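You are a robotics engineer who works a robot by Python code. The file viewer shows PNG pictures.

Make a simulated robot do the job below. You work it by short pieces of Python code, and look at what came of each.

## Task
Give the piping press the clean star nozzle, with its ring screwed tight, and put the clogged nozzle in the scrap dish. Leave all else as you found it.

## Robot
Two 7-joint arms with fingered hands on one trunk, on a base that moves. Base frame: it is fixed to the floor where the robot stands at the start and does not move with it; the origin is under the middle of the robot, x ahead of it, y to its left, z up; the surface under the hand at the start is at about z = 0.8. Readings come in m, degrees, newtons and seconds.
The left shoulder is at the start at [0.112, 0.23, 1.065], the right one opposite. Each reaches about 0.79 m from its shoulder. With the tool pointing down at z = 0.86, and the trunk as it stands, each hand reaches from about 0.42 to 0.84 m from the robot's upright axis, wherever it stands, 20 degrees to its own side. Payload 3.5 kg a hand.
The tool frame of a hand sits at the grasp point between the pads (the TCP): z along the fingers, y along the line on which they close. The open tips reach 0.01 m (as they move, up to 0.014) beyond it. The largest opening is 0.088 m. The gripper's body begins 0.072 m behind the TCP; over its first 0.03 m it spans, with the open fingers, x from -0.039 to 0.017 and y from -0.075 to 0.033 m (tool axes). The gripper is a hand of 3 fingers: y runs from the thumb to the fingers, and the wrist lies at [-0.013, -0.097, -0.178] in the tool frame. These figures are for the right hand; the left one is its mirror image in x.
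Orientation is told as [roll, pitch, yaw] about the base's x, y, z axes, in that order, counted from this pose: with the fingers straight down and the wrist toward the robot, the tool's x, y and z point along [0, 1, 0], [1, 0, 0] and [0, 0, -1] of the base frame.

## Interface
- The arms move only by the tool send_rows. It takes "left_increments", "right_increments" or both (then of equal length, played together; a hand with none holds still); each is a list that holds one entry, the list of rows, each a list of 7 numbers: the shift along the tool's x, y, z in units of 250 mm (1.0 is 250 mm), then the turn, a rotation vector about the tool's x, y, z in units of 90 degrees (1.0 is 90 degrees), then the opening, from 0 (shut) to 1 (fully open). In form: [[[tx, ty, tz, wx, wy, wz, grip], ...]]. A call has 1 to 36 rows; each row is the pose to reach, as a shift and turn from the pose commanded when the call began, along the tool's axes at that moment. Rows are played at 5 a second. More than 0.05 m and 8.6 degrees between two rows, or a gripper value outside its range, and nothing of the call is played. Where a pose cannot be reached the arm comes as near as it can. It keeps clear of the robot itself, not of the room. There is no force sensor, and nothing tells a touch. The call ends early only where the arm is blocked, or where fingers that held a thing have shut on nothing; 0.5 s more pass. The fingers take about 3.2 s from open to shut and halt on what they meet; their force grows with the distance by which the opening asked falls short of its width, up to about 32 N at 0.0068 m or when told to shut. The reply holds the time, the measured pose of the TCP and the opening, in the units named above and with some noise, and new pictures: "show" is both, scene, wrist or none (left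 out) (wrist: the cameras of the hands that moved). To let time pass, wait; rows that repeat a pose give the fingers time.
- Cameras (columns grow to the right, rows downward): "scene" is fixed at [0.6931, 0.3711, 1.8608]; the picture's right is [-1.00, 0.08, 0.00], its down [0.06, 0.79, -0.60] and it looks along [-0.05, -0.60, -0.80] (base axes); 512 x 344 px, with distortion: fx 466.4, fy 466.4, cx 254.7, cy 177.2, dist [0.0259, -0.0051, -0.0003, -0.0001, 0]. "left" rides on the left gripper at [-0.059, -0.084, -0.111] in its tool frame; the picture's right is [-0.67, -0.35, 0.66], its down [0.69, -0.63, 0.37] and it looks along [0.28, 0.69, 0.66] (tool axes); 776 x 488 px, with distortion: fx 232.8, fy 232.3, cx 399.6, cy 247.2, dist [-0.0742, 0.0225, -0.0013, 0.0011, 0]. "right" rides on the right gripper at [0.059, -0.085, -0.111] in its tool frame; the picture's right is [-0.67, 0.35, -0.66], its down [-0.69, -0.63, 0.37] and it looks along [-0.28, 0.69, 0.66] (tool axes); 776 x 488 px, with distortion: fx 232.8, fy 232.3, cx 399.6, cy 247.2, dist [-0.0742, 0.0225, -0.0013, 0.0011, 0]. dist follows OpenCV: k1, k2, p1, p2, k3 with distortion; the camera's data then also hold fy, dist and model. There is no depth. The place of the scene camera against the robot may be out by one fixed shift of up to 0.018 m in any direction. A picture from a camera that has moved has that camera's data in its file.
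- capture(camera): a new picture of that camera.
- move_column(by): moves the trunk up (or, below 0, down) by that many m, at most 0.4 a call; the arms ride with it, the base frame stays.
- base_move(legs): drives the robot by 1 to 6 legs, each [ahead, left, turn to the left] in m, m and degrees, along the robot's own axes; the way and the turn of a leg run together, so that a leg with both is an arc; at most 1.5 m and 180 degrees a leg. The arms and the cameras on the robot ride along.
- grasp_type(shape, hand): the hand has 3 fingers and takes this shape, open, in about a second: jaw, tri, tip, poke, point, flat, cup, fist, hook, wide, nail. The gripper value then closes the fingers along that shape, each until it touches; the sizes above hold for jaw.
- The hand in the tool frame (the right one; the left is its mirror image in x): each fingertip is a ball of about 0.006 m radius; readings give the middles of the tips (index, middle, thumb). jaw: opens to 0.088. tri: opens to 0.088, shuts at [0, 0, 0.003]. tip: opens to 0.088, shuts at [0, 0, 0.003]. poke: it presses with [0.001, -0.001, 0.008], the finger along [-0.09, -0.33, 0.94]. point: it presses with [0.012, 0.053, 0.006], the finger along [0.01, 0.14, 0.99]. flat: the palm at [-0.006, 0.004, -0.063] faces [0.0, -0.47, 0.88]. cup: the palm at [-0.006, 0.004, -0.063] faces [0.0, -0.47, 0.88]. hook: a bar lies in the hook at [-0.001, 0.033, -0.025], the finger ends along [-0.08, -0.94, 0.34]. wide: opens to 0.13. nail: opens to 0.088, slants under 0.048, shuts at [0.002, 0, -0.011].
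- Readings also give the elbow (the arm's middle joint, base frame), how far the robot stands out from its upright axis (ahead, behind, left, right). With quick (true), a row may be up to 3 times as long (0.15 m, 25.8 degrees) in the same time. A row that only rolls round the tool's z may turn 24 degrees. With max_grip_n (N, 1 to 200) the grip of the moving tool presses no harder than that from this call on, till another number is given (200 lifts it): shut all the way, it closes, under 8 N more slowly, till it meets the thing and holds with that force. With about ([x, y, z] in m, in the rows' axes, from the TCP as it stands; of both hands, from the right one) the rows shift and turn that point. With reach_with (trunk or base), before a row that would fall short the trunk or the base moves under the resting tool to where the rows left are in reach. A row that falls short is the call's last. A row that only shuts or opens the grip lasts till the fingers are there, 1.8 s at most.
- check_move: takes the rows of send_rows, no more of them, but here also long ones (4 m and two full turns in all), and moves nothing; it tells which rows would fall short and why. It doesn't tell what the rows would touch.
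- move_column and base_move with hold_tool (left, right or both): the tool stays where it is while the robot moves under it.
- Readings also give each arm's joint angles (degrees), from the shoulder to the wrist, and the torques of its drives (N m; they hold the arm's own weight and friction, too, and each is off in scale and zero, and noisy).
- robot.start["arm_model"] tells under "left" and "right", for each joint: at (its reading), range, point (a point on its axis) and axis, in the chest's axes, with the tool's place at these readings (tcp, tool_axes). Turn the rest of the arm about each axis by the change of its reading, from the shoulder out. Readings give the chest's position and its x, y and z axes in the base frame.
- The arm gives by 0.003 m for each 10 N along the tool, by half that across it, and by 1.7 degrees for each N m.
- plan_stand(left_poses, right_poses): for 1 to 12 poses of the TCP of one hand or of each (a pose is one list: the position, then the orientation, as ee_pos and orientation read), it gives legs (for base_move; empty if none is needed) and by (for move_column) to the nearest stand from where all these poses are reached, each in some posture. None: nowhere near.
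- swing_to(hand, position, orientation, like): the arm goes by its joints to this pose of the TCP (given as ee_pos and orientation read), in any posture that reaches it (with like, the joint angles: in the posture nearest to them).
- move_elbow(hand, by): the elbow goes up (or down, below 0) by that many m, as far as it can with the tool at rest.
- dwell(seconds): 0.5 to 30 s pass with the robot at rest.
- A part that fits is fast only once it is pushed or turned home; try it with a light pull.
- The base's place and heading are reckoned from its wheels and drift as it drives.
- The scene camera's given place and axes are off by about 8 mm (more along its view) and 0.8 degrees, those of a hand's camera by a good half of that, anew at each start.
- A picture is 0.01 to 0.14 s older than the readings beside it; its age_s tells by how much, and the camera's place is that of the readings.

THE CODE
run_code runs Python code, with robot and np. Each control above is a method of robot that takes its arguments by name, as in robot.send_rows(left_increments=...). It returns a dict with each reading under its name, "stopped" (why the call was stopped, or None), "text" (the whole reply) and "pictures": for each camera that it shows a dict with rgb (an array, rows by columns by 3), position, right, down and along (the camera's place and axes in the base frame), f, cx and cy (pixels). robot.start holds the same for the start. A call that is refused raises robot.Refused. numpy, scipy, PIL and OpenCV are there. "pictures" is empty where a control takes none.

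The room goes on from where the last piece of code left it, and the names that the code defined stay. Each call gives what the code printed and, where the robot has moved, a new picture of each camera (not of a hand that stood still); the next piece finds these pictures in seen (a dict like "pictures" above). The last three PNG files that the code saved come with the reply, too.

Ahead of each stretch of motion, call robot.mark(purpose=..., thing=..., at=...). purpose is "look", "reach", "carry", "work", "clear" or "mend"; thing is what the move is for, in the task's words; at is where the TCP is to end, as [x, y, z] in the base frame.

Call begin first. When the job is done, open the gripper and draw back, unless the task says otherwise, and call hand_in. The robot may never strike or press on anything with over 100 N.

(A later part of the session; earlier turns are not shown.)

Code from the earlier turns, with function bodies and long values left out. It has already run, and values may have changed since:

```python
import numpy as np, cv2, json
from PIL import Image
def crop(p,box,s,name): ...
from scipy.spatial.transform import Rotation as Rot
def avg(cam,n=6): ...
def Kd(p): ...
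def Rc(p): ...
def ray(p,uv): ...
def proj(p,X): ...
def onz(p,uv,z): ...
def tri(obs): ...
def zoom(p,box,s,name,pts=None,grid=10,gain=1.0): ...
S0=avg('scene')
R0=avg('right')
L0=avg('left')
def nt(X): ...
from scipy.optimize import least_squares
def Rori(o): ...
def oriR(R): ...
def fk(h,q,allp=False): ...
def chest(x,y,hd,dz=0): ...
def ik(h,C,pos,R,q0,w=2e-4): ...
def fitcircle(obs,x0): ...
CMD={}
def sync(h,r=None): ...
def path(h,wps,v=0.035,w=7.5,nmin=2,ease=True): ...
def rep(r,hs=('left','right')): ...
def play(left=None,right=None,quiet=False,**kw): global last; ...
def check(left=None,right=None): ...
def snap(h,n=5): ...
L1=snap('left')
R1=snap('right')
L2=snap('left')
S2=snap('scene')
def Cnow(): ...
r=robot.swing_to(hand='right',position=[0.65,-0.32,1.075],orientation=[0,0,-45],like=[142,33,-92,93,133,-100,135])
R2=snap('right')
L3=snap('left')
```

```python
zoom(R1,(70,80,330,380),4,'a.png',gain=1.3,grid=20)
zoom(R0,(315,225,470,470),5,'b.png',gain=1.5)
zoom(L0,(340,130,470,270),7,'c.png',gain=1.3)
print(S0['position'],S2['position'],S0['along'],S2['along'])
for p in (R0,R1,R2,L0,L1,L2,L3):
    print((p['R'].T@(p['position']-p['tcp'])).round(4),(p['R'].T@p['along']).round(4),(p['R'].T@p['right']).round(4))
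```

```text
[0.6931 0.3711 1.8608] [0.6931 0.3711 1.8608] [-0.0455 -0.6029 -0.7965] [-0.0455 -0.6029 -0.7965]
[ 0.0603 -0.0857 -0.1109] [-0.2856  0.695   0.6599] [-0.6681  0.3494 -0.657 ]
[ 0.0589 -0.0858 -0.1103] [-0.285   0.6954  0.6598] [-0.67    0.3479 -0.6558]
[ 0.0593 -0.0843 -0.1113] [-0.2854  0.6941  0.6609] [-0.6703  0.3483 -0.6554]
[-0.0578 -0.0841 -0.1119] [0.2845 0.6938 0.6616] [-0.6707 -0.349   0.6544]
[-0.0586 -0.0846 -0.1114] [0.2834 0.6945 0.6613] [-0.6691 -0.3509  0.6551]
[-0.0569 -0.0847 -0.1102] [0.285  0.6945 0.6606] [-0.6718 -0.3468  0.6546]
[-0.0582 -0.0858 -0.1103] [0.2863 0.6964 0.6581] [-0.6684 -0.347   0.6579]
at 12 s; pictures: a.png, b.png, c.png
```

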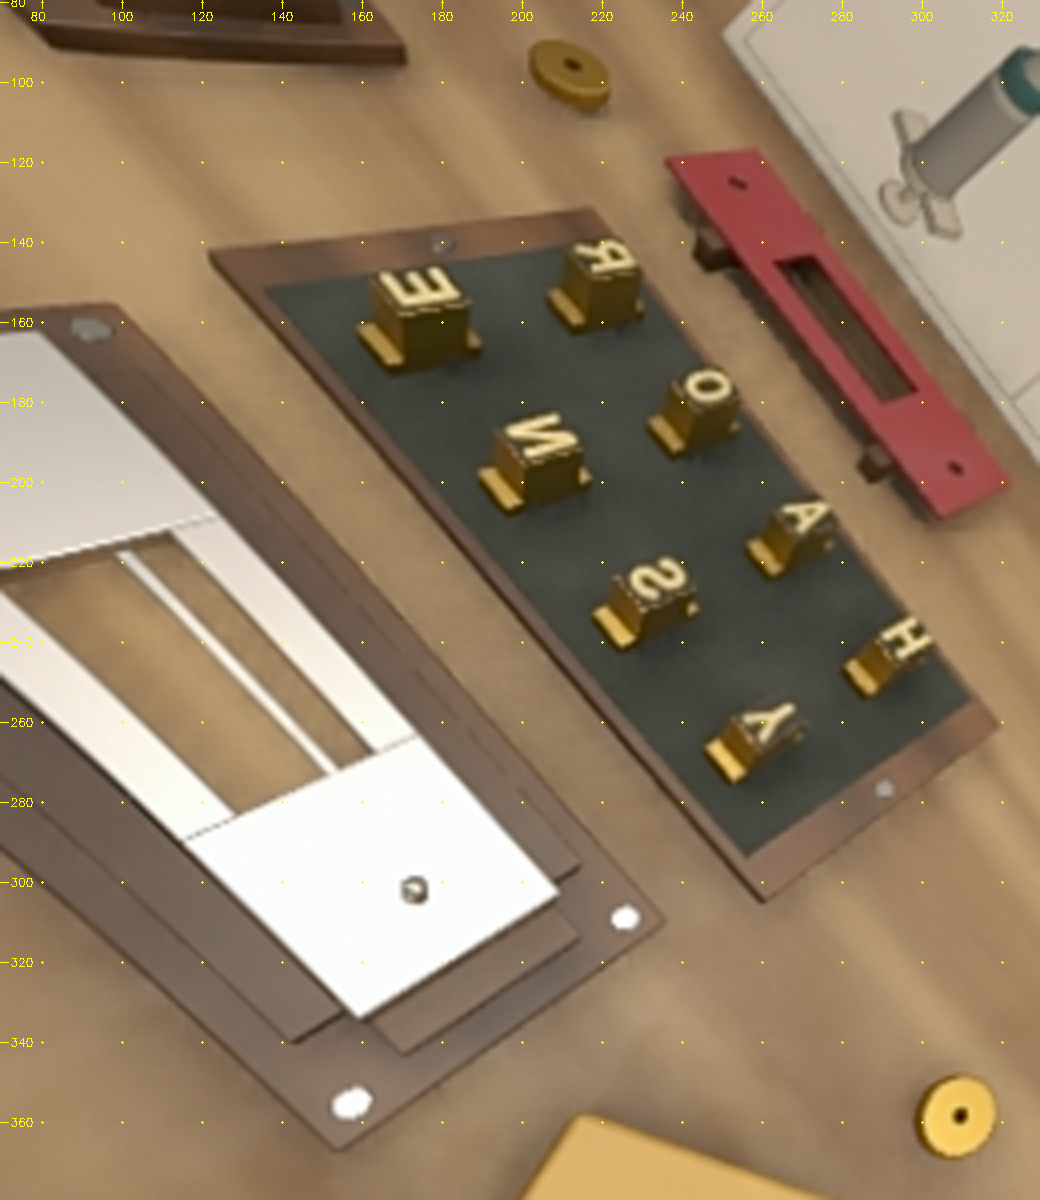

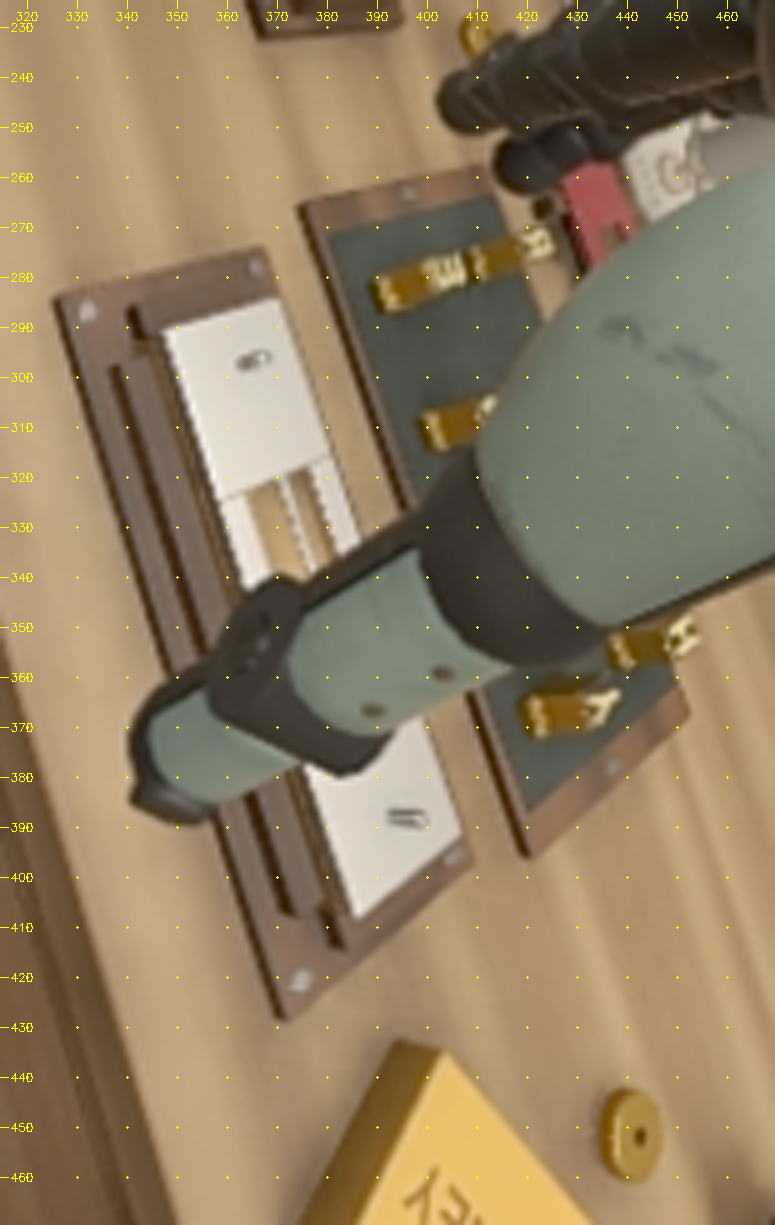

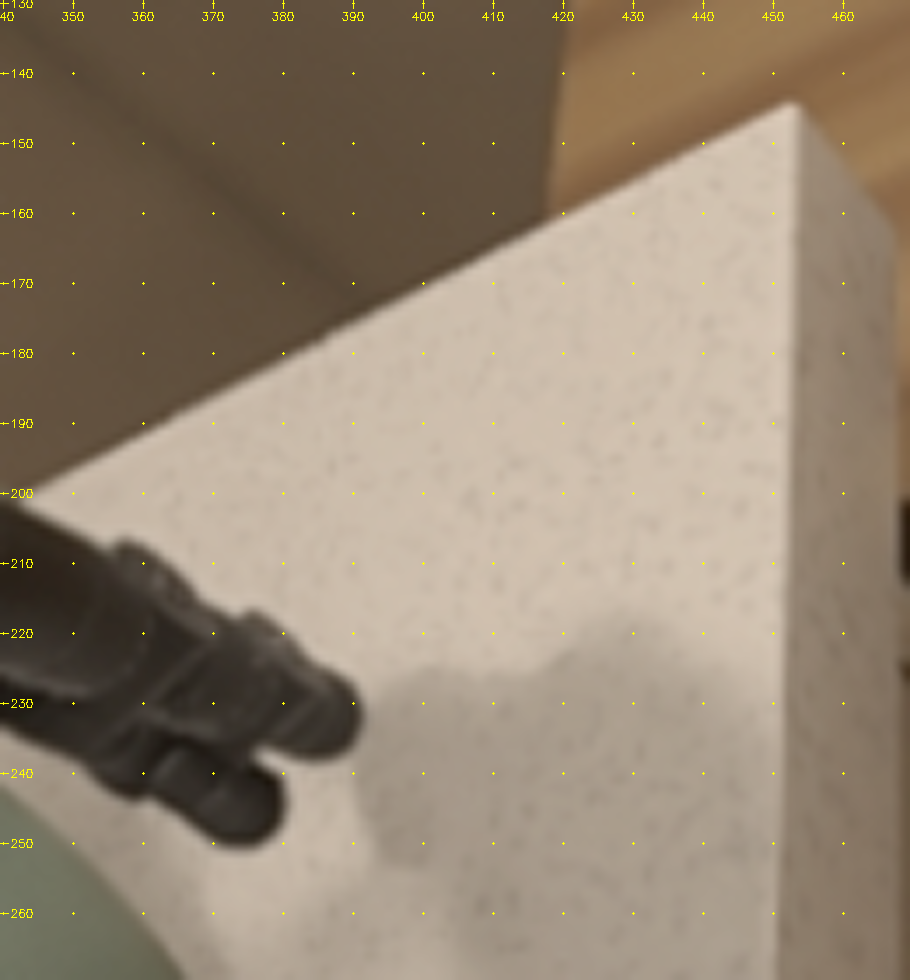

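```python
def mount(h):
    s=1 if h=='right' else -1
    al=np.array([-s*0.285,0.6947,0.6605]);al/=np.linalg.norm(al);ri=np.array([-0.670,s*0.3487,-s*0.6555]);ri-=al*(ri@al);ri/=np.linalg.norm(ri)
    return np.array([s*0.059,-0.0847,-0.1109]),np.array([ri,np.cross(al,ri),al]).T
def ortho(M):
    u,_,v=np.linalg.svd(M);return u@v
def toolof(p):
    m,M=mount(p['cam']);R=ortho(Rc(p))@M.T;return np.array(p['position'])-R@m,R
V={'S':S0,'R0':R0,'L0':L0,'R1':R1,'R2':R2,'L3':L3}
OLD={'R0','L0','L1'}
OB={
'S':dict(round_tip=(248.5,265.8),round_base=(248.6,273.7),star_base=(225.8,259),leaf_base=(208.7,251.5),screw1=(260.3,278.5),screw2=(193.2,240),hs1=(233.6,228.2),hs2=(252.5,203.3),b1=(258.3,175.3),b2=(298.5,124),w1=(287.2,184.9),w2=(308.8,195.5),w3=(341.6,146.9),nut2=(328.8,110),nut1=(221,177.4),red1=(227.4,157.1),red2=(253.8,126.1),cardTL=(135.6,82.3),cardTR=(231,2.4),cc=(273,283),peg=(202.5,243.5)),
'R0':dict(round_tip=(306.3,123.8),round_base=(298.3,139.3),star_base=(331.5,148.3),leaf_base=(349.7,149.3),screw1=(281.7,138),screw2=(367.7,156.5),hs1=(355,184.7),hs2=(367.8,224.2),b1=(396.3,263.2),b2=(437.3,377.7),w1=(365.8,278),w2=(332,286.8),w3=(374.8,420.5),nut2=(442.5,451.8)),
'L0':dict(round_tip=(501,114.7),round_base=(513,138),screw1=(519,155.7),screw2=(505.7,63.3),hs1=(578.7,49.7),cc=(453.5,143.7)),
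'R1':dict(b1=(179.7,140.3),b2=(290.5,276.5),w1=(92,161.5),w4=(225.5,308.6),w3=(157.3,355.1),nut2=(309.5,358.3),nut1=(212.5,95.5),red1=(253.8,125),red2=(308.3,196.5),cardTR=(524,178)),
'R2':dict(screw2=(204.2,232.3),hs1=(228.1,303.9),hs2=(288.4,334.6),b1=(346.7,337),b2=(435.7,383.3),w1=(333.2,393.6),w2=(313.3,446.9),w4=(424.4,428.2),w3=(417.4,474.1),nut2=(463.7,424.2),nut1=(336.2,278.2),red1=(370,285.5),cardTL=(452.2,123.3)),
'L3':dict(round_tip=(486.3,264.9),round_base=(497.3,273.5),star_base=(465.2,253.5),leaf_base=(444.4,246.2),screw1=(516.6,280.7),screw2=(429.2,234.2),hs1=(477.2,208.2),hs2=(502.3,165.6),b1=(510.7,125.3),w1=(559,117.7),w2=(606.5,116.1),red1=(467.4,121.4),cc=(513.4,306.4)),
}
TIP=[('right',[0.0047,0.0494,0.0022],(408.6,244.8)),('right',[-0.009,0.0502,0.0032],(419.8,257)),
('left',[-0.0047,0.0496,0.0021],(384.8,231.7)),('left',[0.0094,0.0493,0.0037],(373.7,244.3)),('left',[-0.0046,0.0302,0.0029],(393.3,247.5)),('left',[0.0092,0.0302,0.003],(380.6,260))]
CAL={'left':np.zeros(6),'right':np.zeros(6),'scene':np.zeros(6)}
def corr(p,c=None,extra=None,drift=None):
    c=CAL[p['cam']] if c is None else c
    R=ortho(Rc(p));pos=np.array(p['position'])+R@c[:3];R=R@cv2.Rodrigues(c[3:].copy())[0]
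    if extra is not None: pos=pos+extra[:3];R=cv2.Rodrigues(extra[3:].copy())[0]@R
    if drift is not None:
        D=cv2.Rodrigues(np.array([0,0,drift[2]]))[0];pos=D@pos+[drift[0],drift[1],0];R=D@R
    q=dict(p);q['position']=pos;q['right'],q['down'],q['along']=R.T;return q
PT={};VC={}
def BA(verbose=True):
    names=sorted({k for o in OB.values() for k in o if sum(k in oo for oo in OB.values())>1});vs=list(OB)
    X0=[PT.get(k,tri([(V[v],OB[v][k]) for v in vs if k in OB[v]])[0]) for k in names]
    x0=np.r_[CAL['left'],CAL['right'],CAL['scene'],np.zeros(3+6*len(vs)),np.ravel(X0)]
    def un(x): return dict(left=x[:6],right=x[6:12],scene=x[12:18]),x[18:21],x[21:21+6*len(vs)].reshape(-1,6),dict(zip(names,x[21+6*len(vs):].reshape(-1,3)))
    def f(x,show=False):
        c,dr,ex,X=un(x);res=[]
        for i,v in enumerate(vs):
            q=corr(V[v],c[V[v]['cam']],ex[i],dr if v in OLD else None);VC[v]=q
            ks=[k for k in OB[v] if k in X]
            e=proj(q,[X[k] for k in ks])-np.array([OB[v][k] for k in ks]);res+=list(e.ravel()/0.35)
            if show: print(v,len(ks),'rms',np.sqrt((e**2).mean()).round(2),[(k,ee.round(1).tolist()) for k,ee in zip(ks,e) if abs(ee).max()>0.8],(ex[i][:3]*1e3).round(1),np.degrees(ex[i][3:]).round(2))
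            res+=list(ex[i][:3]/0.0005)+list(ex[i][3:]/0.0012)
        for h,t,uv in TIP:
            m,M=mount(h);q=dict(V['R0']);q['position']=m;q['right'],q['down'],q['along']=M.T
            e=proj(corr(q,c[h]),t)[0]-uv;res+=list(e/1.5)
            if show: print('tip',h,e.round(1))
        for h in ('left','right'): res+=list(c[h][:3]/0.004)+list(c[h][3:]/0.007)
        res+=list(c['scene'][:3]/0.015)+list(c['scene'][3:]/0.014)+list(dr/[0.005,0.005,0.008])
        return np.array(res)
    s=least_squares(f,x0,x_scale=0.001,loss='soft_l1',f_scale=2.0);f(s.x,verbose)
    c,dr,ex,X=un(s.x);CAL.update(c);PT.update(X)
    sd=np.sqrt(np.diag(np.linalg.inv(s.jac.T@s.jac)))
    for i,h in enumerate(c): print(h,(c[h][:3]*1e3).round(1),np.degrees(c[h][3:]).round(2),'sd',(sd[6*i:6*i+3]*1e3).round(1))
    print('drift',dr.round(4))
    if verbose:
        for k in names: print(k,X[k].round(4))
BA()
```

```text
S 20 rms 0.13 [] [ 0. -0. -0.] [-0.  0. -0.]
R0 14 rms 0.22 [] [ 0.1 -0.  -0.3] [ 0.03 -0.    0.01]
L0 6 rms 0.14 [] [-0.1  0.1 -0. ] [-0.    0.   -0.02]
R1 10 rms 0.08 [] [-0.1  0.   0.1] [0.02 0.   0.  ]
R2 13 rms 0.08 [] [0.  0.1 0.2] [-0.02  0.02 -0.01]
L3 13 rms 0.19 [] [ 0.1 -0.1  0. ] [-0.01 -0.01  0.02]
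tip right [0.3 0.2]
tip right [-0.2 -0.6]
tip left [-0.4 -0.3]
tip left [0.8 0.4]
tip left [-0.2 -0.1]
tip left [0.3 0.1]
left [3.2 6.8 0.6] [ 0.1  -0.1  -0.18] sd [0.8 0.8 1.8]
right [ 2.6 -4.   0.2] [ 0.01 -0.3   0.29] sd [0.9 0.9 1.8]
scene [-11.    0.8   4.3] [ 0.04  0.27 -0.18] sd [4.  5.4 3.9]
drift [-0.0022  0.0006 -0.0005]
b1 [ 0.627  -0.4325  0.8078]
b2 [ 0.4875 -0.6223  0.8084]
cardTL [ 0.929  -0.5496  1.0663]
cardTR [ 0.6746 -0.8857  1.0655]
cc [ 0.6263 -0.0594  0.9091]
hs1 [ 0.7049 -0.2624  0.8088]
hs2 [ 0.6503 -0.3369  0.8091]
leaf_base [ 0.7707 -0.1982  0.8122]
nut1 [ 0.7322 -0.4288  0.8124]
nut2 [ 0.3839 -0.6725  0.8121]
red1 [ 0.7115 -0.495   0.8207]
red2 [ 0.6261 -0.6112  0.8204]
round_base [ 0.6749 -0.1313  0.8113]
round_tip [ 0.675  -0.1312  0.8521]
screw1 [ 0.6478 -0.1163  0.8098]
screw2 [ 0.8093 -0.2348  0.8093]
star_base [ 0.729  -0.1757  0.81  ]
w1 [ 0.5494 -0.3931  0.8082]
w2 [ 0.4944 -0.3529  0.808 ]
w3 [ 0.3717 -0.5205  0.8085]
w4 [ 0.4268 -0.5603  0.8088]
at 12 s; pictures: none, as the robot has not moved
```

```python
def circ(c,r,n=60,R=np.eye(3)):
    a=np.linspace(0,2*np.pi,n,endpoint=False);return np.array(c)+r*np.c_[np.cos(a),np.sin(a),0*a]@R.T
def tealpts(p,c,rad,s=4):
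    x0,y0=int(c[0]-rad),int(c[1]-rad);x0=max(x0,0);y0=max(y0,0)
    a=cv2.resize(p['rgb'][y0:y0+2*rad,x0:x0+2*rad],None,fx=s,fy=s,interpolation=cv2.INTER_CUBIC).astype(float)
    m=(((a[...,1]+a[...,2])/2-a[...,0]>0)&(a[...,1]>a[...,2]-4)).astype(np.uint8)
    core=(((a[...,1]+a[...,2])/2>a[...,0]*1.6)&(a[...,1]>a[...,2]-4)&(a[...,1]>25)).astype(np.uint8)
    core=cv2.morphologyEx(core,cv2.MORPH_OPEN,np.ones((3,3),np.uint8))
    m&=cv2.dilate(core,cv2.getStructuringElement(cv2.MORPH_ELLIPSE,(4*s+1,4*s+1)))
    yy,xx=np.nonzero(m);return np.c_[(xx+.5)/s-.5+x0,(yy+.5)/s-.5+y0]
DIRS=np.c_[np.cos(np.linspace(0,2*np.pi,36,endpoint=False)),np.sin(np.linspace(0,2*np.pi,36,endpoint=False))]
def fitring(views,x0,fix=None):
    sup=[]
    for q in views:
        c=proj(q,[x0[0],x0[1],x0[2]])[0];rad=int(np.abs(proj(q,circ(x0[:3],0.034))-c).max())+3
        sup.append((tealpts(q,c,rad)@DIRS.T).max(0))
    def f(x):
        hh,r=(x[3],x[4]) if fix is None else fix
        Xs=np.r_[circ([x[0],x[1],x[2]-hh/2],r),circ([x[0],x[1],x[2]+hh/2],r)]
        return np.concatenate([(proj(q,Xs)@DIRS.T).max(0)-s for q,s in zip(views,sup)])
    s=least_squares(f,x0 if fix is None else x0[:3],x_scale=0.001,loss='cauchy',f_scale=0.5)
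    return s.x.round(4),np.median(np.abs(s.fun.reshape(len(views),-1)),1).round(2)
x,e=fitring([VC['R2'],VC['L3'],VC['R0'],VC['S']],[0.701,-0.319,0.972,0.016,0.0215]);print(x,e)
RING=x.copy()
print(tri([(VC['R2'],(334,253.5)),(VC['L3'],(409.5,102.7)),(VC['R0'],(448.5,140.8))]))
def model(x): return np.r_[circ([x[0],x[1],x[2]-x[3]/2],x[4]),circ([x[0],x[1],x[2]+x[3]/2],x[4]),circ([x[0],x[1],x[2]+x[3]/2],0.0145),circ([x[0],x[1],1.0],0.0095),circ([x[0],x[1],1.013],0.006)]
for v,n in (('R2','a.png'),('L3','b.png'),('R0','c.png')):
    c=proj(VC[v],x[:3]+[0,0,0.015])[0].astype(int);zoom(VC[v],(c[0]-35,c[1]-35,c[0]+35,c[1]+35),11,n,pts=proj(VC[v],model(x)),gain=1.5)
```

```text
[ 0.7031 -0.3183  0.9711  0.0165  0.0205] [0.51 0.42 0.34 0.24]
(array([ 0.7024, -0.318 ,  1.0155]), array([0.0006, 0.0006, 0.0002]))
at 12 s; pictures: a.png, b.png, c.png
```

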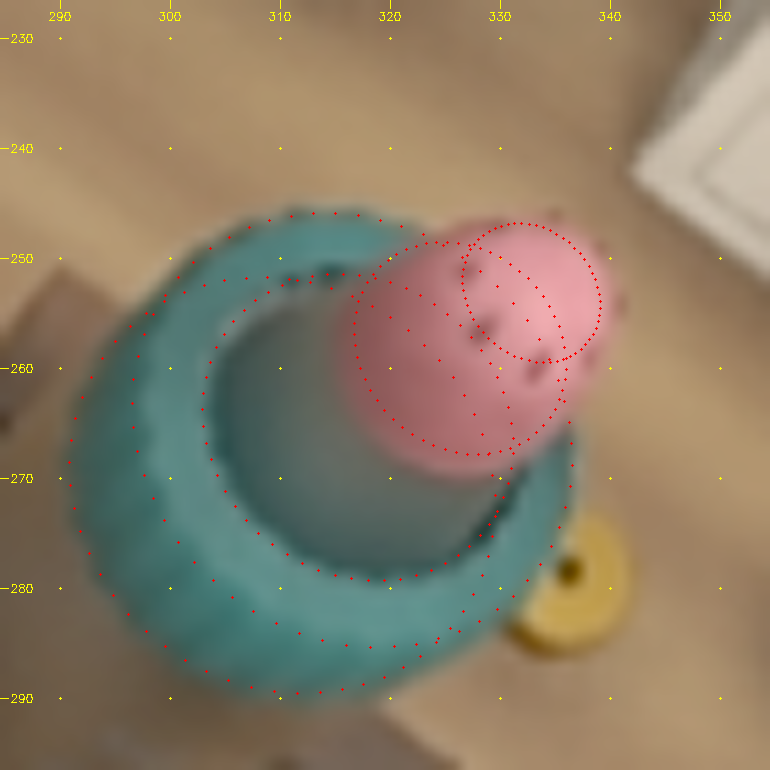

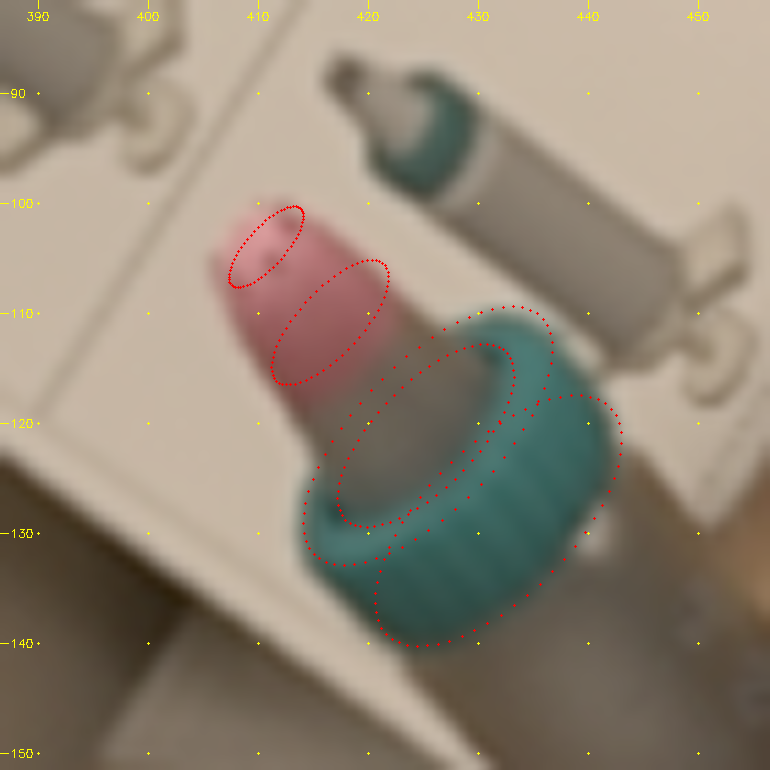

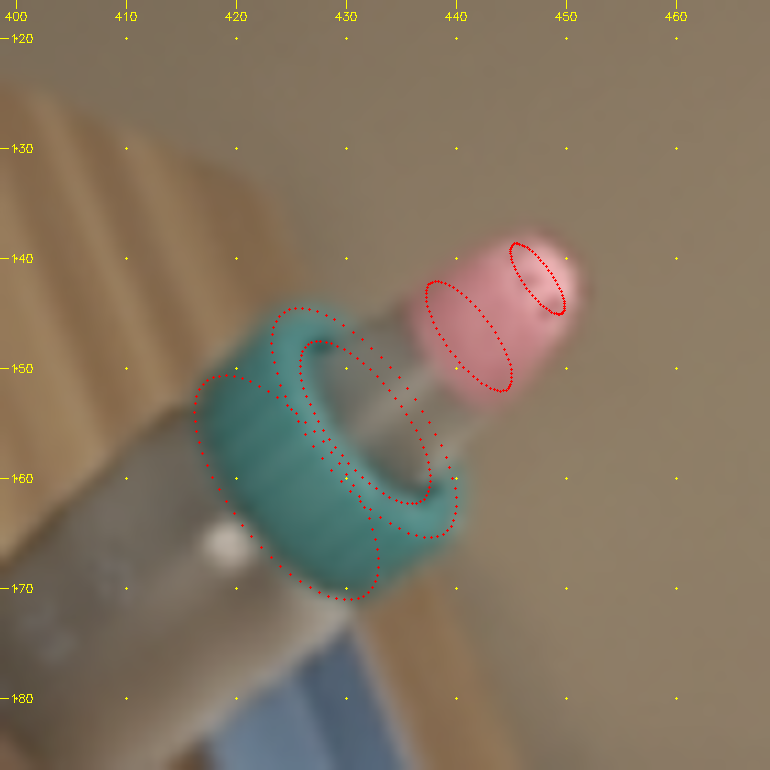

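```python
AX=np.array([0.7028,-0.3182]);OFF=np.array([-0.0012,0,0])
def rpose(yaw,z,ax=None,off=None):
    ax=AX if ax is None else ax;off=OFF if off is None else off
    R=Rori([0,0,yaw]);return np.r_[ax,z]-R@off,R
def rowto(h,p,R,g):
    p0,R0_=CMD[h];return list(map(float,np.r_[R0_.T@(p-p0)/.25,Rot.from_matrix(R0_.T@R).as_rotvec(degrees=True)/90,g]))
for y0 in (-70,-78):
    rows=path('right',[(*rpose(y0+6,1.045),0.85),(*rpose(y0,0.9745),0.68)],v=0.02)
    ext=[rowto('right',*rpose(y,0.975),0.68) for y in range(y0+10,125,10)]
    print(len(rows),len(ext));check(right=rows+ext)
```

```text
8 19
every row is in reach
right fingertips at the last pose, as now bent (base frame): [[0.673, -0.279, 0.973], [0.685, -0.271, 0.972], [0.727, -0.362, 0.974]]
8 20
every row is in reach
right fingertips at the last pose, as now bent (base frame): [[0.672, -0.28, 0.973], [0.683, -0.272, 0.972], [0.728, -0.361, 0.974]]
at 12 s; pictures: scene
```

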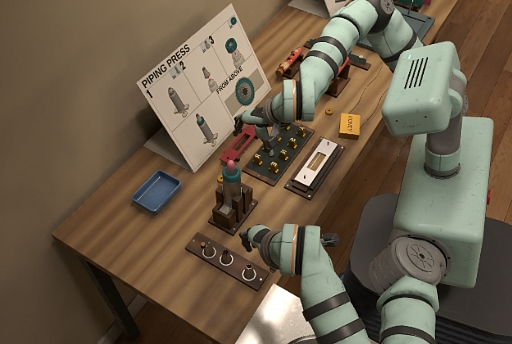

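```python
rows=path('right',[(*rpose(-66,1.045),0.85),(*rpose(-72,0.9745),0.66)],v=0.02)
robot.mark(purpose='reach',thing='ring of the piping press',at=rpose(-72,0.9745)[0].round(4).tolist())
play(right=rows)
R3=snap('right');L4=snap('left')
def look(p,c,rad,name,pts=None,s=None,gain=1.5,grid=10):
    q=corr(p);u=proj(q,c)[0].astype(int);H,W=p['rgb'].shape[:2]
    zoom(p,(max(0,u[0]-rad),max(0,u[1]-rad),min(W,u[0]+rad),min(H,u[1]+rad)),s or 440/rad,name,pts=None if pts is None else proj(q,pts),gain=gain,grid=grid)
tp,tR=toolof(R3);print(tp,oriR(tR))
tips=tp+R3['tips']@tR.T
look(R3,RING[:3],70,'a.png',np.r_[model(RING),tips]);look(L4,RING[:3]+[0,0,0.01],45,'b.png',np.r_[model(RING),tips])
print(fitring([corr(R3),corr(L4),VC['R2']],RING,fix=RING[3:]))
```

```text
t 14.0 stopped None
right [0.7038, -0.3176, 0.9744] [-0.4, 0.1, -71.7] w 0.0529 elbow [0.4464, -0.4065, 1.2332] 
  q [146.3, 14.5, -110.7, 72.7, 143.0, -106.6, 155.9] 
  tau [12.88, 6.89, 2.89, -4.05, -0.36, -0.22, 0.0] 
  tips [[0.0049, 0.033, 0.0044], [-0.0097, 0.0346, 0.0025], [0.0001, -0.0287, 0.0039]] 
  cmd [ 0.7039 -0.3178  0.9745] [  0.   0. -72.]
[ 0.7022055  -0.31710189  0.97494457] [ -0.31234332   0.12105349 -71.59980388]
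(array([ 0.7017, -0.3174,  0.9731]), array([7.29, 2.18, 0.27]))
at 14 s; pictures: scene, right, a.png, b.png
```

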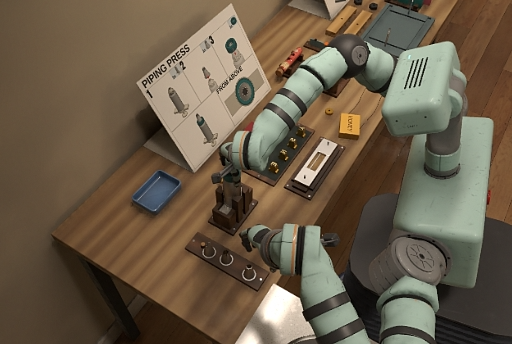

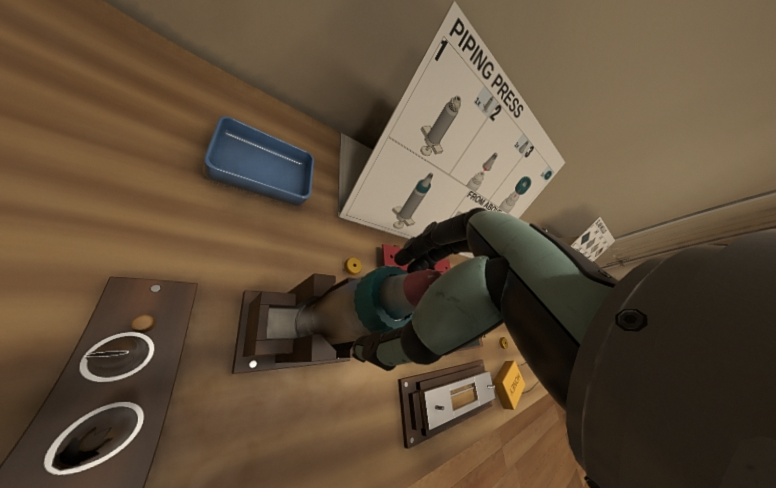

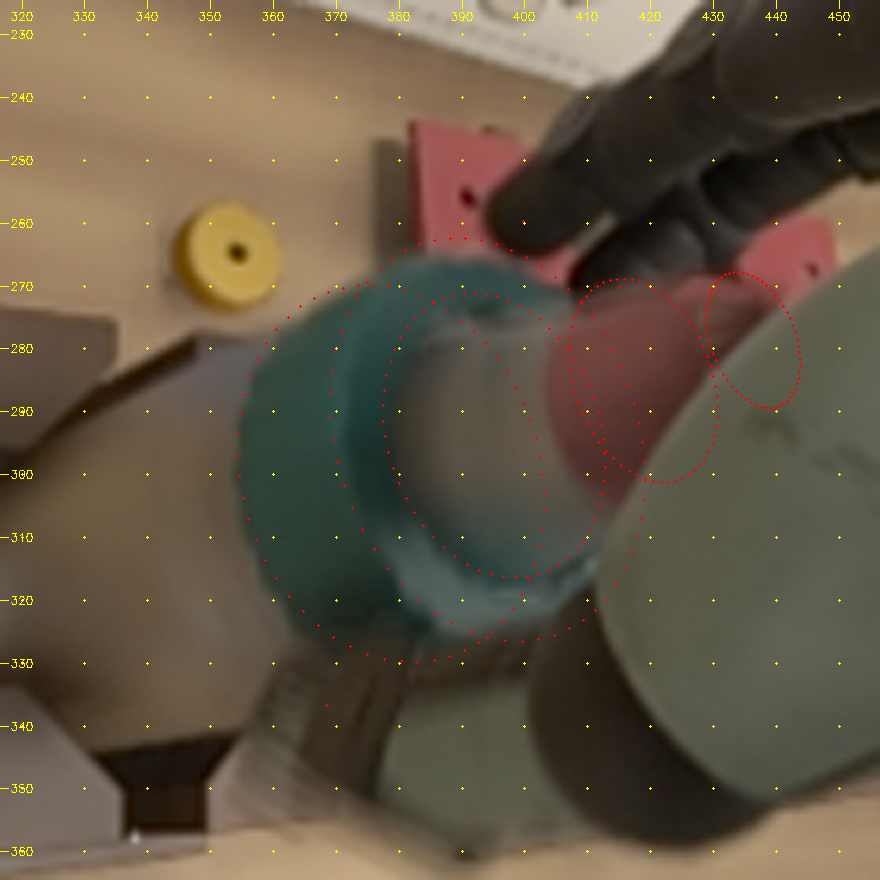

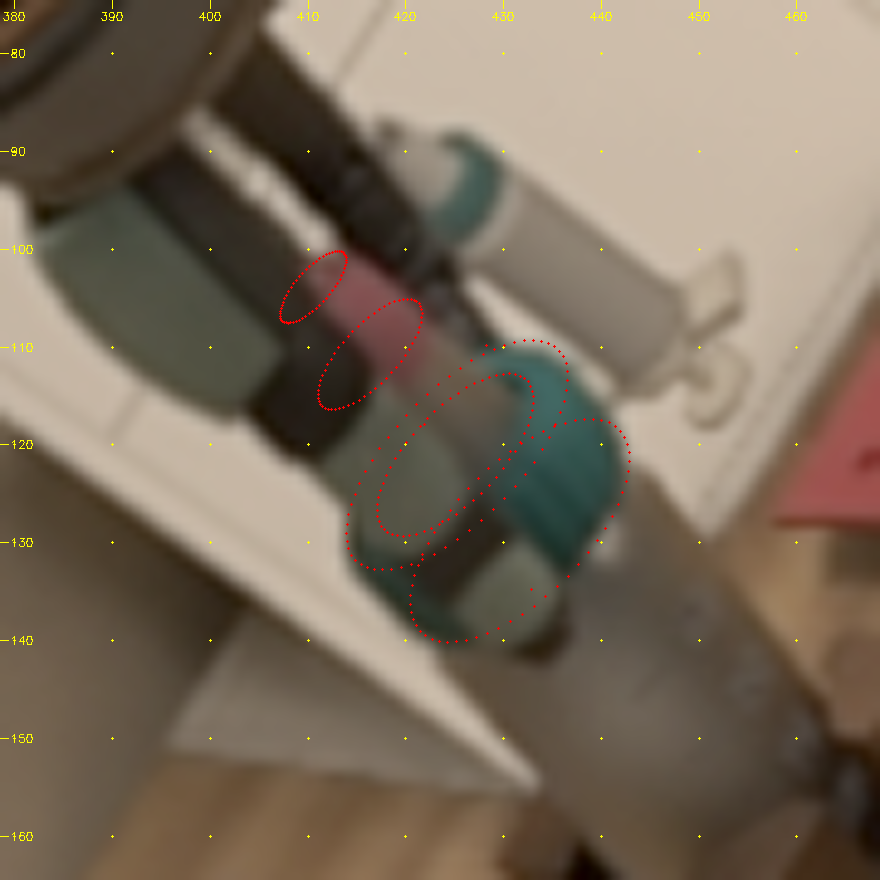

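```python
robot.mark(purpose='work',thing='ring of the piping press',at=rpose(-72,0.9745)[0].round(4).tolist())
play(right=[[0,0,0,0,0,0,0.3]],max_grip_n=25)
R4=snap('right');L5=snap('left')
tp,tR=toolof(R4);print(tp,oriR(tR))
tips=tp+R4['tips']@tR.T
look(R4,RING[:3],70,'a.png',np.r_[model(RING),tips]);look(L5,RING[:3]+[0,0,0.01],45,'b.png',np.r_[model(RING),tips])
```

```text
t 15.5 stopped None
right [0.7039, -0.3175, 0.9743] [-0.4, 0.1, -71.7] w 0.0341 elbow [0.4464, -0.4065, 1.2332] 
  q [146.3, 14.5, -110.7, 72.7, 142.9, -106.6, 155.9] 
  tau [13.74, 7.4, 2.85, -3.94, -0.31, -0.29, 0.03] 
  tips [[0.0045, 0.0231, 0.0028], [-0.0103, 0.0229, 0.0025], [-0.0001, -0.0246, 0.0036]] 
  cmd [ 0.7039 -0.3178  0.9745] [  0.   0. -72.]
[ 0.70228831 -0.31713077  0.97482143] [ -0.32078475   0.1427191  -71.59315659]
at 16 s; pictures: scene, right, a.png, b.png
```

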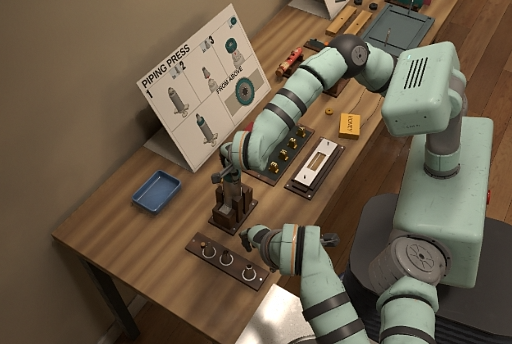

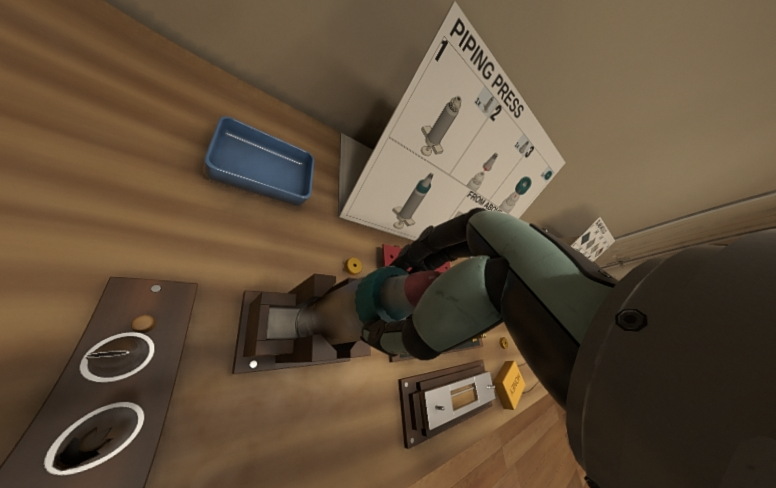

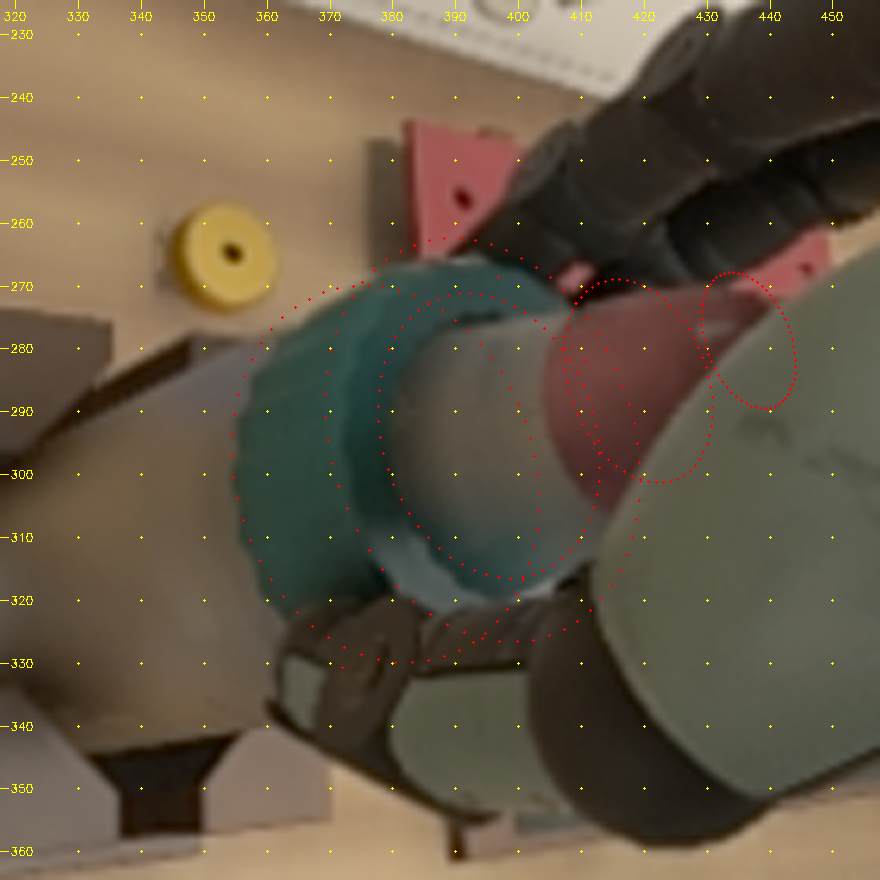

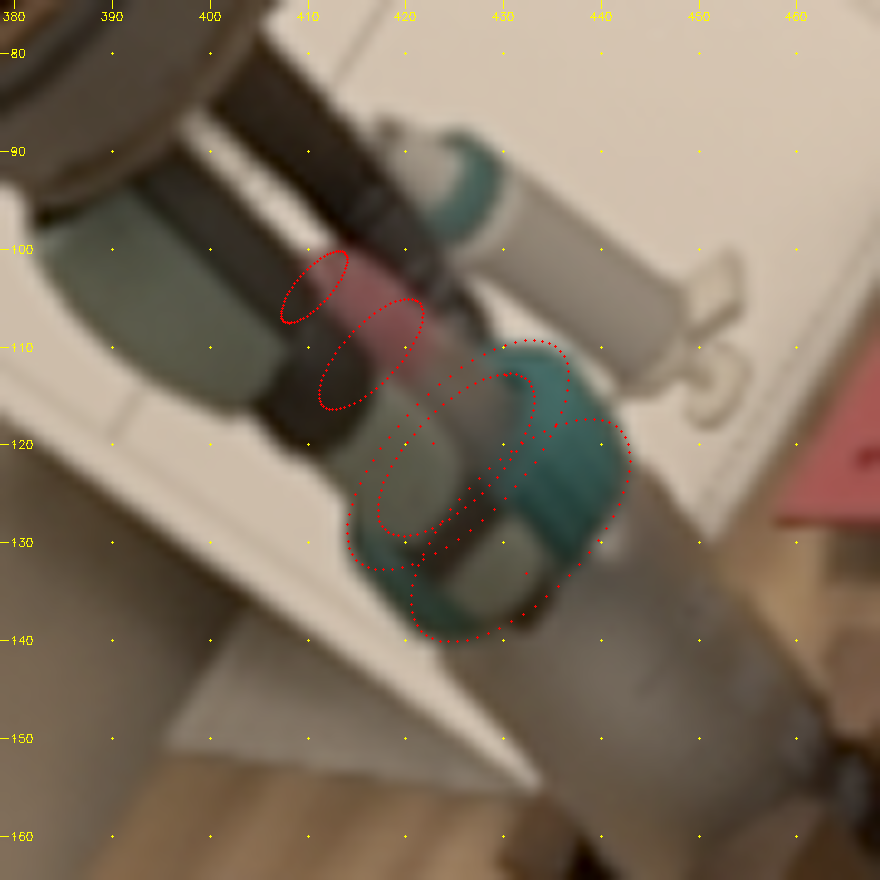

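```python
def turn(y0,y1,z0,z1,g,step=12,ax=None,off=None):
    n=int(np.ceil(abs(y1-y0)/step));out=[]
    p0,R0_=CMD['right']
    for k in range(1,n+1):
        y=y0+(y1-y0)*k/n;p,R=rpose(y,z0+(z1-z0)*k/n,ax,off)
        out.append(list(map(float,np.r_[R0_.T@(p-p0)/.25,0,0,-(y-y0)/90,g])))
    return out
robot.mark(purpose='work',thing='ring of the piping press',at=rpose(108,0.976)[0].round(4).tolist())
play(right=turn(-72,-32,0.9745,0.9747,0.3,step=8))
R5=snap('right');L6=snap('left')
tp,tR=toolof(R5);print(tp,oriR(tR))
tips=tp+R5['tips']@tR.T
look(R5,RING[:3],70,'a.png',np.r_[model(RING),tips]);look(L6,RING[:3]+[0,0,-0.03],70,'b.png',np.r_[model(RING),tips])
```

```text
t 17.0 stopped None
right [0.7038, -0.3166, 0.9755] [-0.2, -0.1, -31.9] w 0.0309 elbow [0.4393, -0.494, 1.2257] 
  q [138.2, 29.6, -97.8, 92.5, 112.5, -89.9, 126.3] 
  tau [12.33, 5.29, 4.13, -2.51, -0.01, -0.08, -0.02] 
  tips [[0.0055, 0.0219, 0.0028], [-0.0091, 0.0227, 0.0028], [-0.002, -0.0251, 0.0011]] 
  cmd [ 0.7034 -0.3172  0.9747] [  0.   0. -32.]
[ 0.70195963 -0.3153396   0.97519573] [ -0.23007076  -0.1741295  -32.09235932]
at 17 s; pictures: scene, right, a.png, b.png
```

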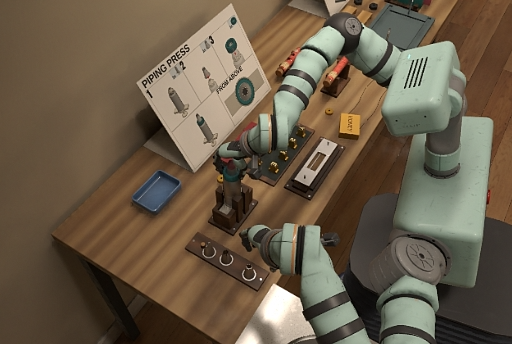

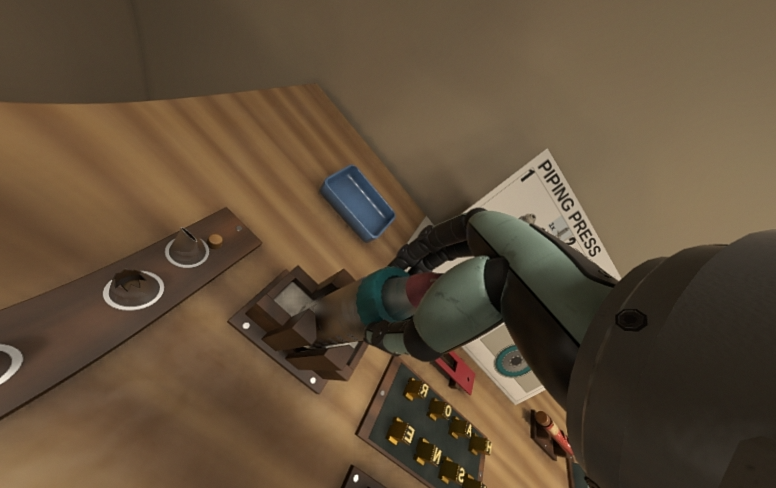

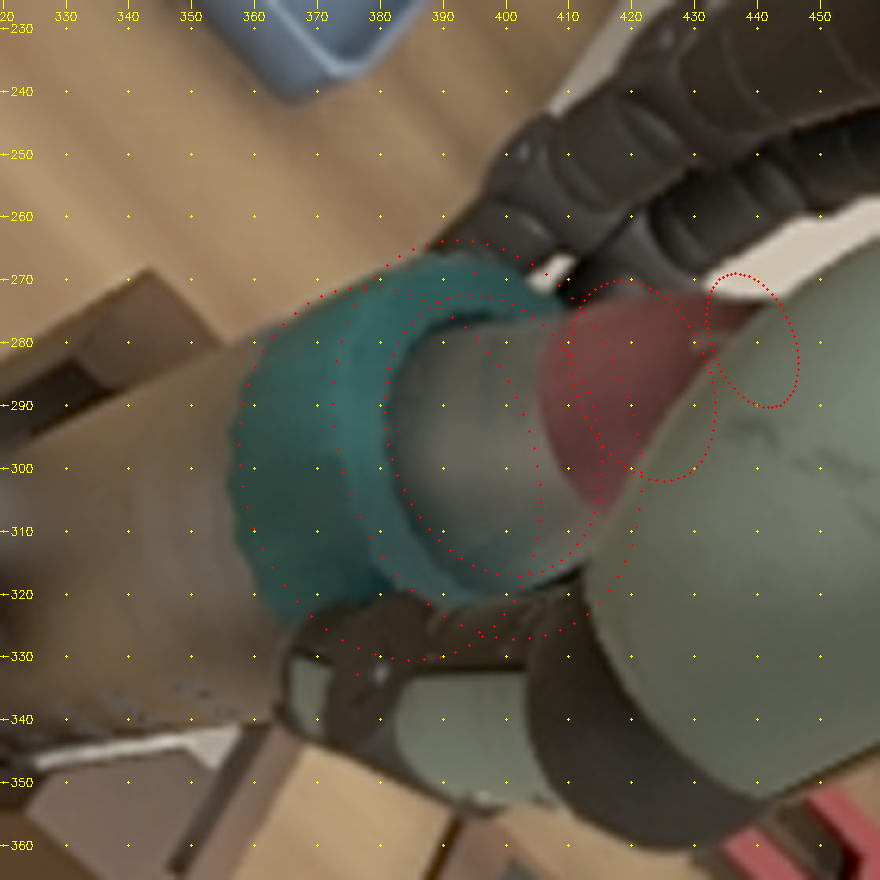

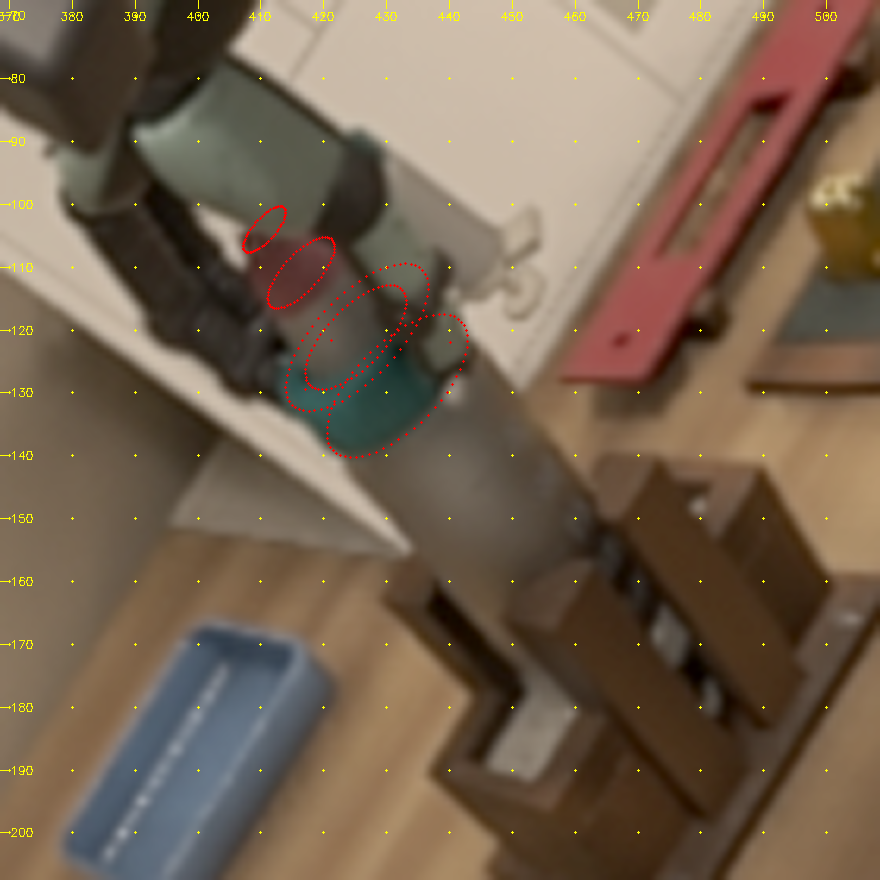

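```python
play(right=turn(-32,108,0.9747,0.9765,0.3,step=14))
R6=snap('right');L7=snap('left')
def both(Rp,Lp,X=None):
    X=RING if X is None else X
    tp,tR=toolof(Rp);print('tool',tp.round(4),oriR(tR).round(2))
    tips=tp+Rp['tips']@tR.T
    look(Rp,X[:3]+[0,0,-0.01],85,'a.png',np.r_[model(X),tips]);look(Lp,X[:3]+[0,0,-0.03],65,'b.png',np.r_[model(X),tips])
both(R6,L7)
```

```text
t 19.5 stopped None
right [0.7018, -0.3183, 0.9763] [0.2, -0.2, 108.3] w 0.031 elbow [0.4852, -0.5102, 1.0816] 
  q [108.0, 20.5, -54.1, 51.8, 157.9, -120.8, -31.0] 
  tau [18.02, 4.21, 4.65, 1.0, 0.45, 0.46, 0.01] 
  tips [[0.0046, 0.0227, 0.003], [-0.0091, 0.0227, 0.0028], [-0.0011, -0.0249, 0.0021]] 
  cmd [ 0.7017 -0.3186  0.9765] [  0.   0. 108.]
tool [ 0.7007 -0.3168  0.9773] [  0.18  -0.19 108.25]
at 19 s; pictures: scene, right, a.png, b.png
```

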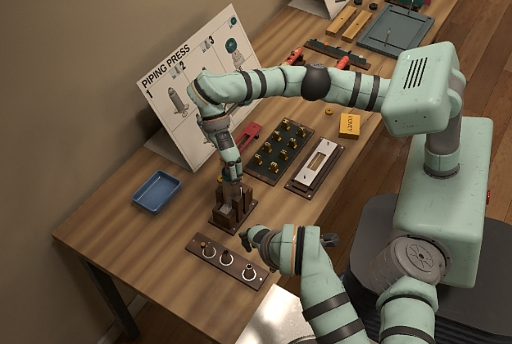

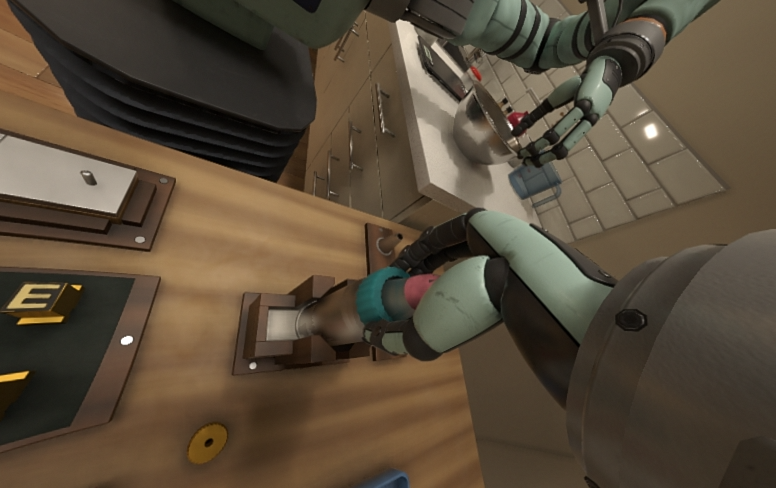

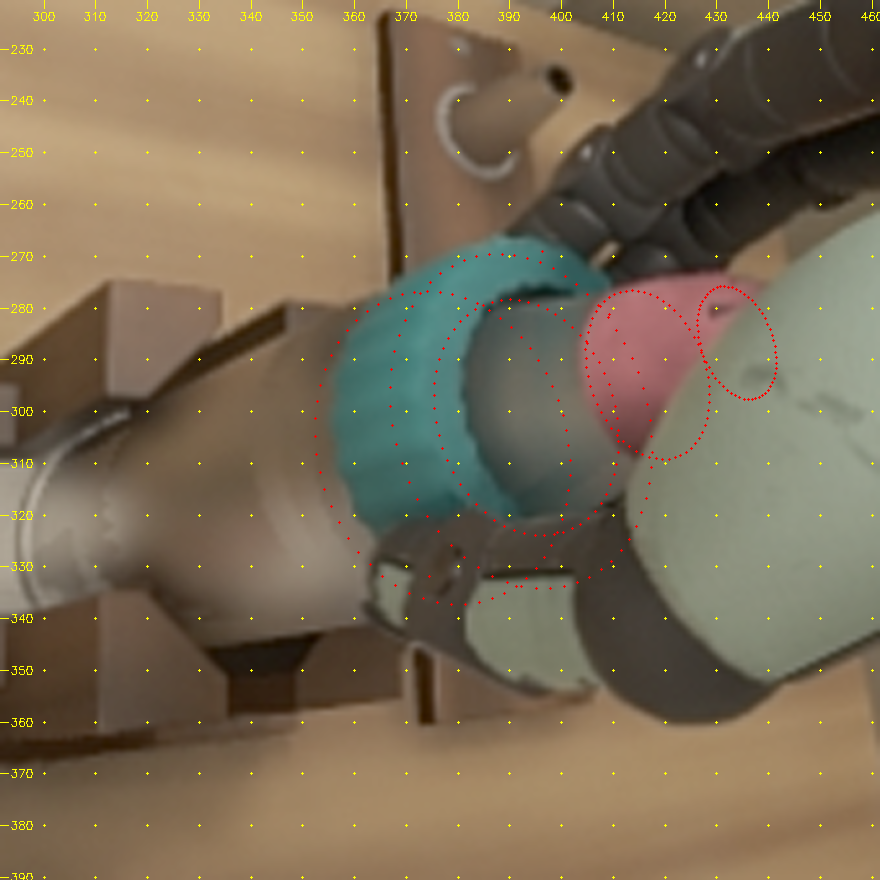

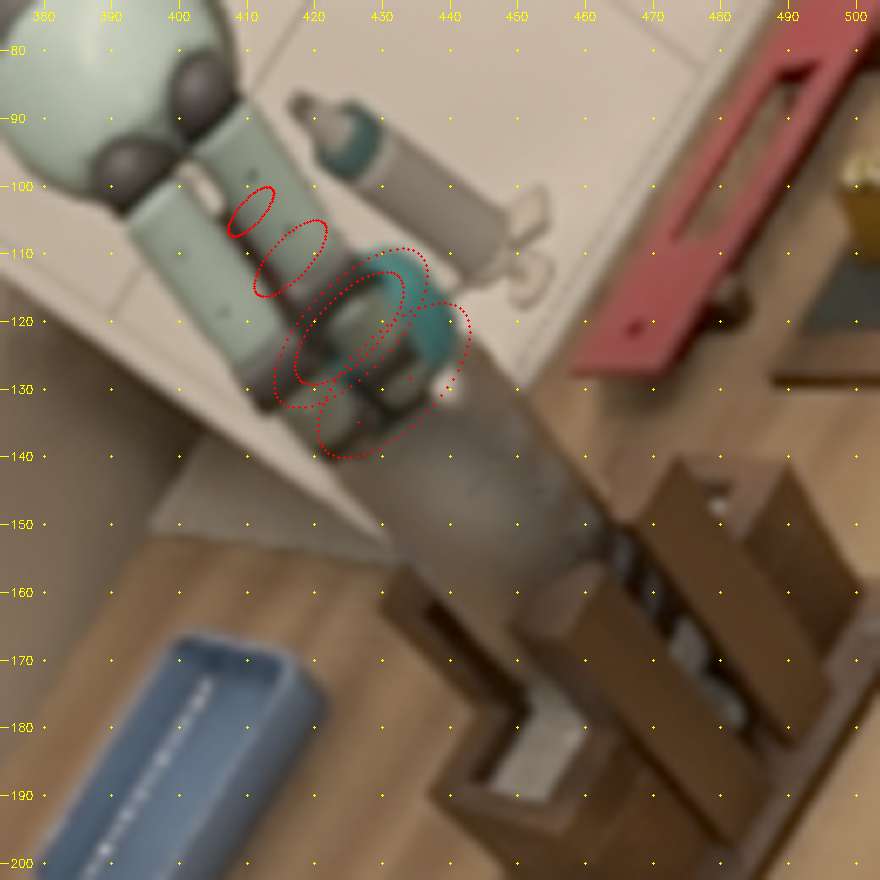

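```python
play(right=path('right',[(*rpose(108,0.9805),0.3)],v=0.003))
R7=snap('right');L8=snap('left')
def side(ps,box,s,name,gain=1.5):
    ims=[]
    for p in ps:
        zoom(p,box,s,'/tmp/_t.bmp',gain=gain);ims.append(np.array(Image.open('/tmp/_t.bmp')))
    Image.fromarray(np.concatenate(ims,1 if box[2]-box[0]<=box[3]-box[1] else 0)).save(name)
side([R4,R6,R7],(230,260,440,360),4.5,'a.png')
side([L3,L7,L8],(405,95,480,205),6,'b.png')
```

```text
t 20.4 stopped None
right [0.7025, -0.3179, 0.9811] [0.4, 0.1, 108.1] w 0.0311 elbow [0.4847, -0.5037, 1.0741] 
  q [107.1, 19.1, -49.9, 51.1, 156.1, -124.3, -27.9] 
  tau [18.69, 5.05, 4.78, 0.91, 0.58, 0.36, 0.04] 
  tips [[0.0039, 0.0227, 0.003], [-0.0091, 0.0227, 0.0028], [0.0, -0.0249, 0.0021]] 
  cmd [ 0.7017 -0.3186  0.9805] [  0.   0. 108.]
at 20 s; pictures: scene, right, a.png, b.png
```

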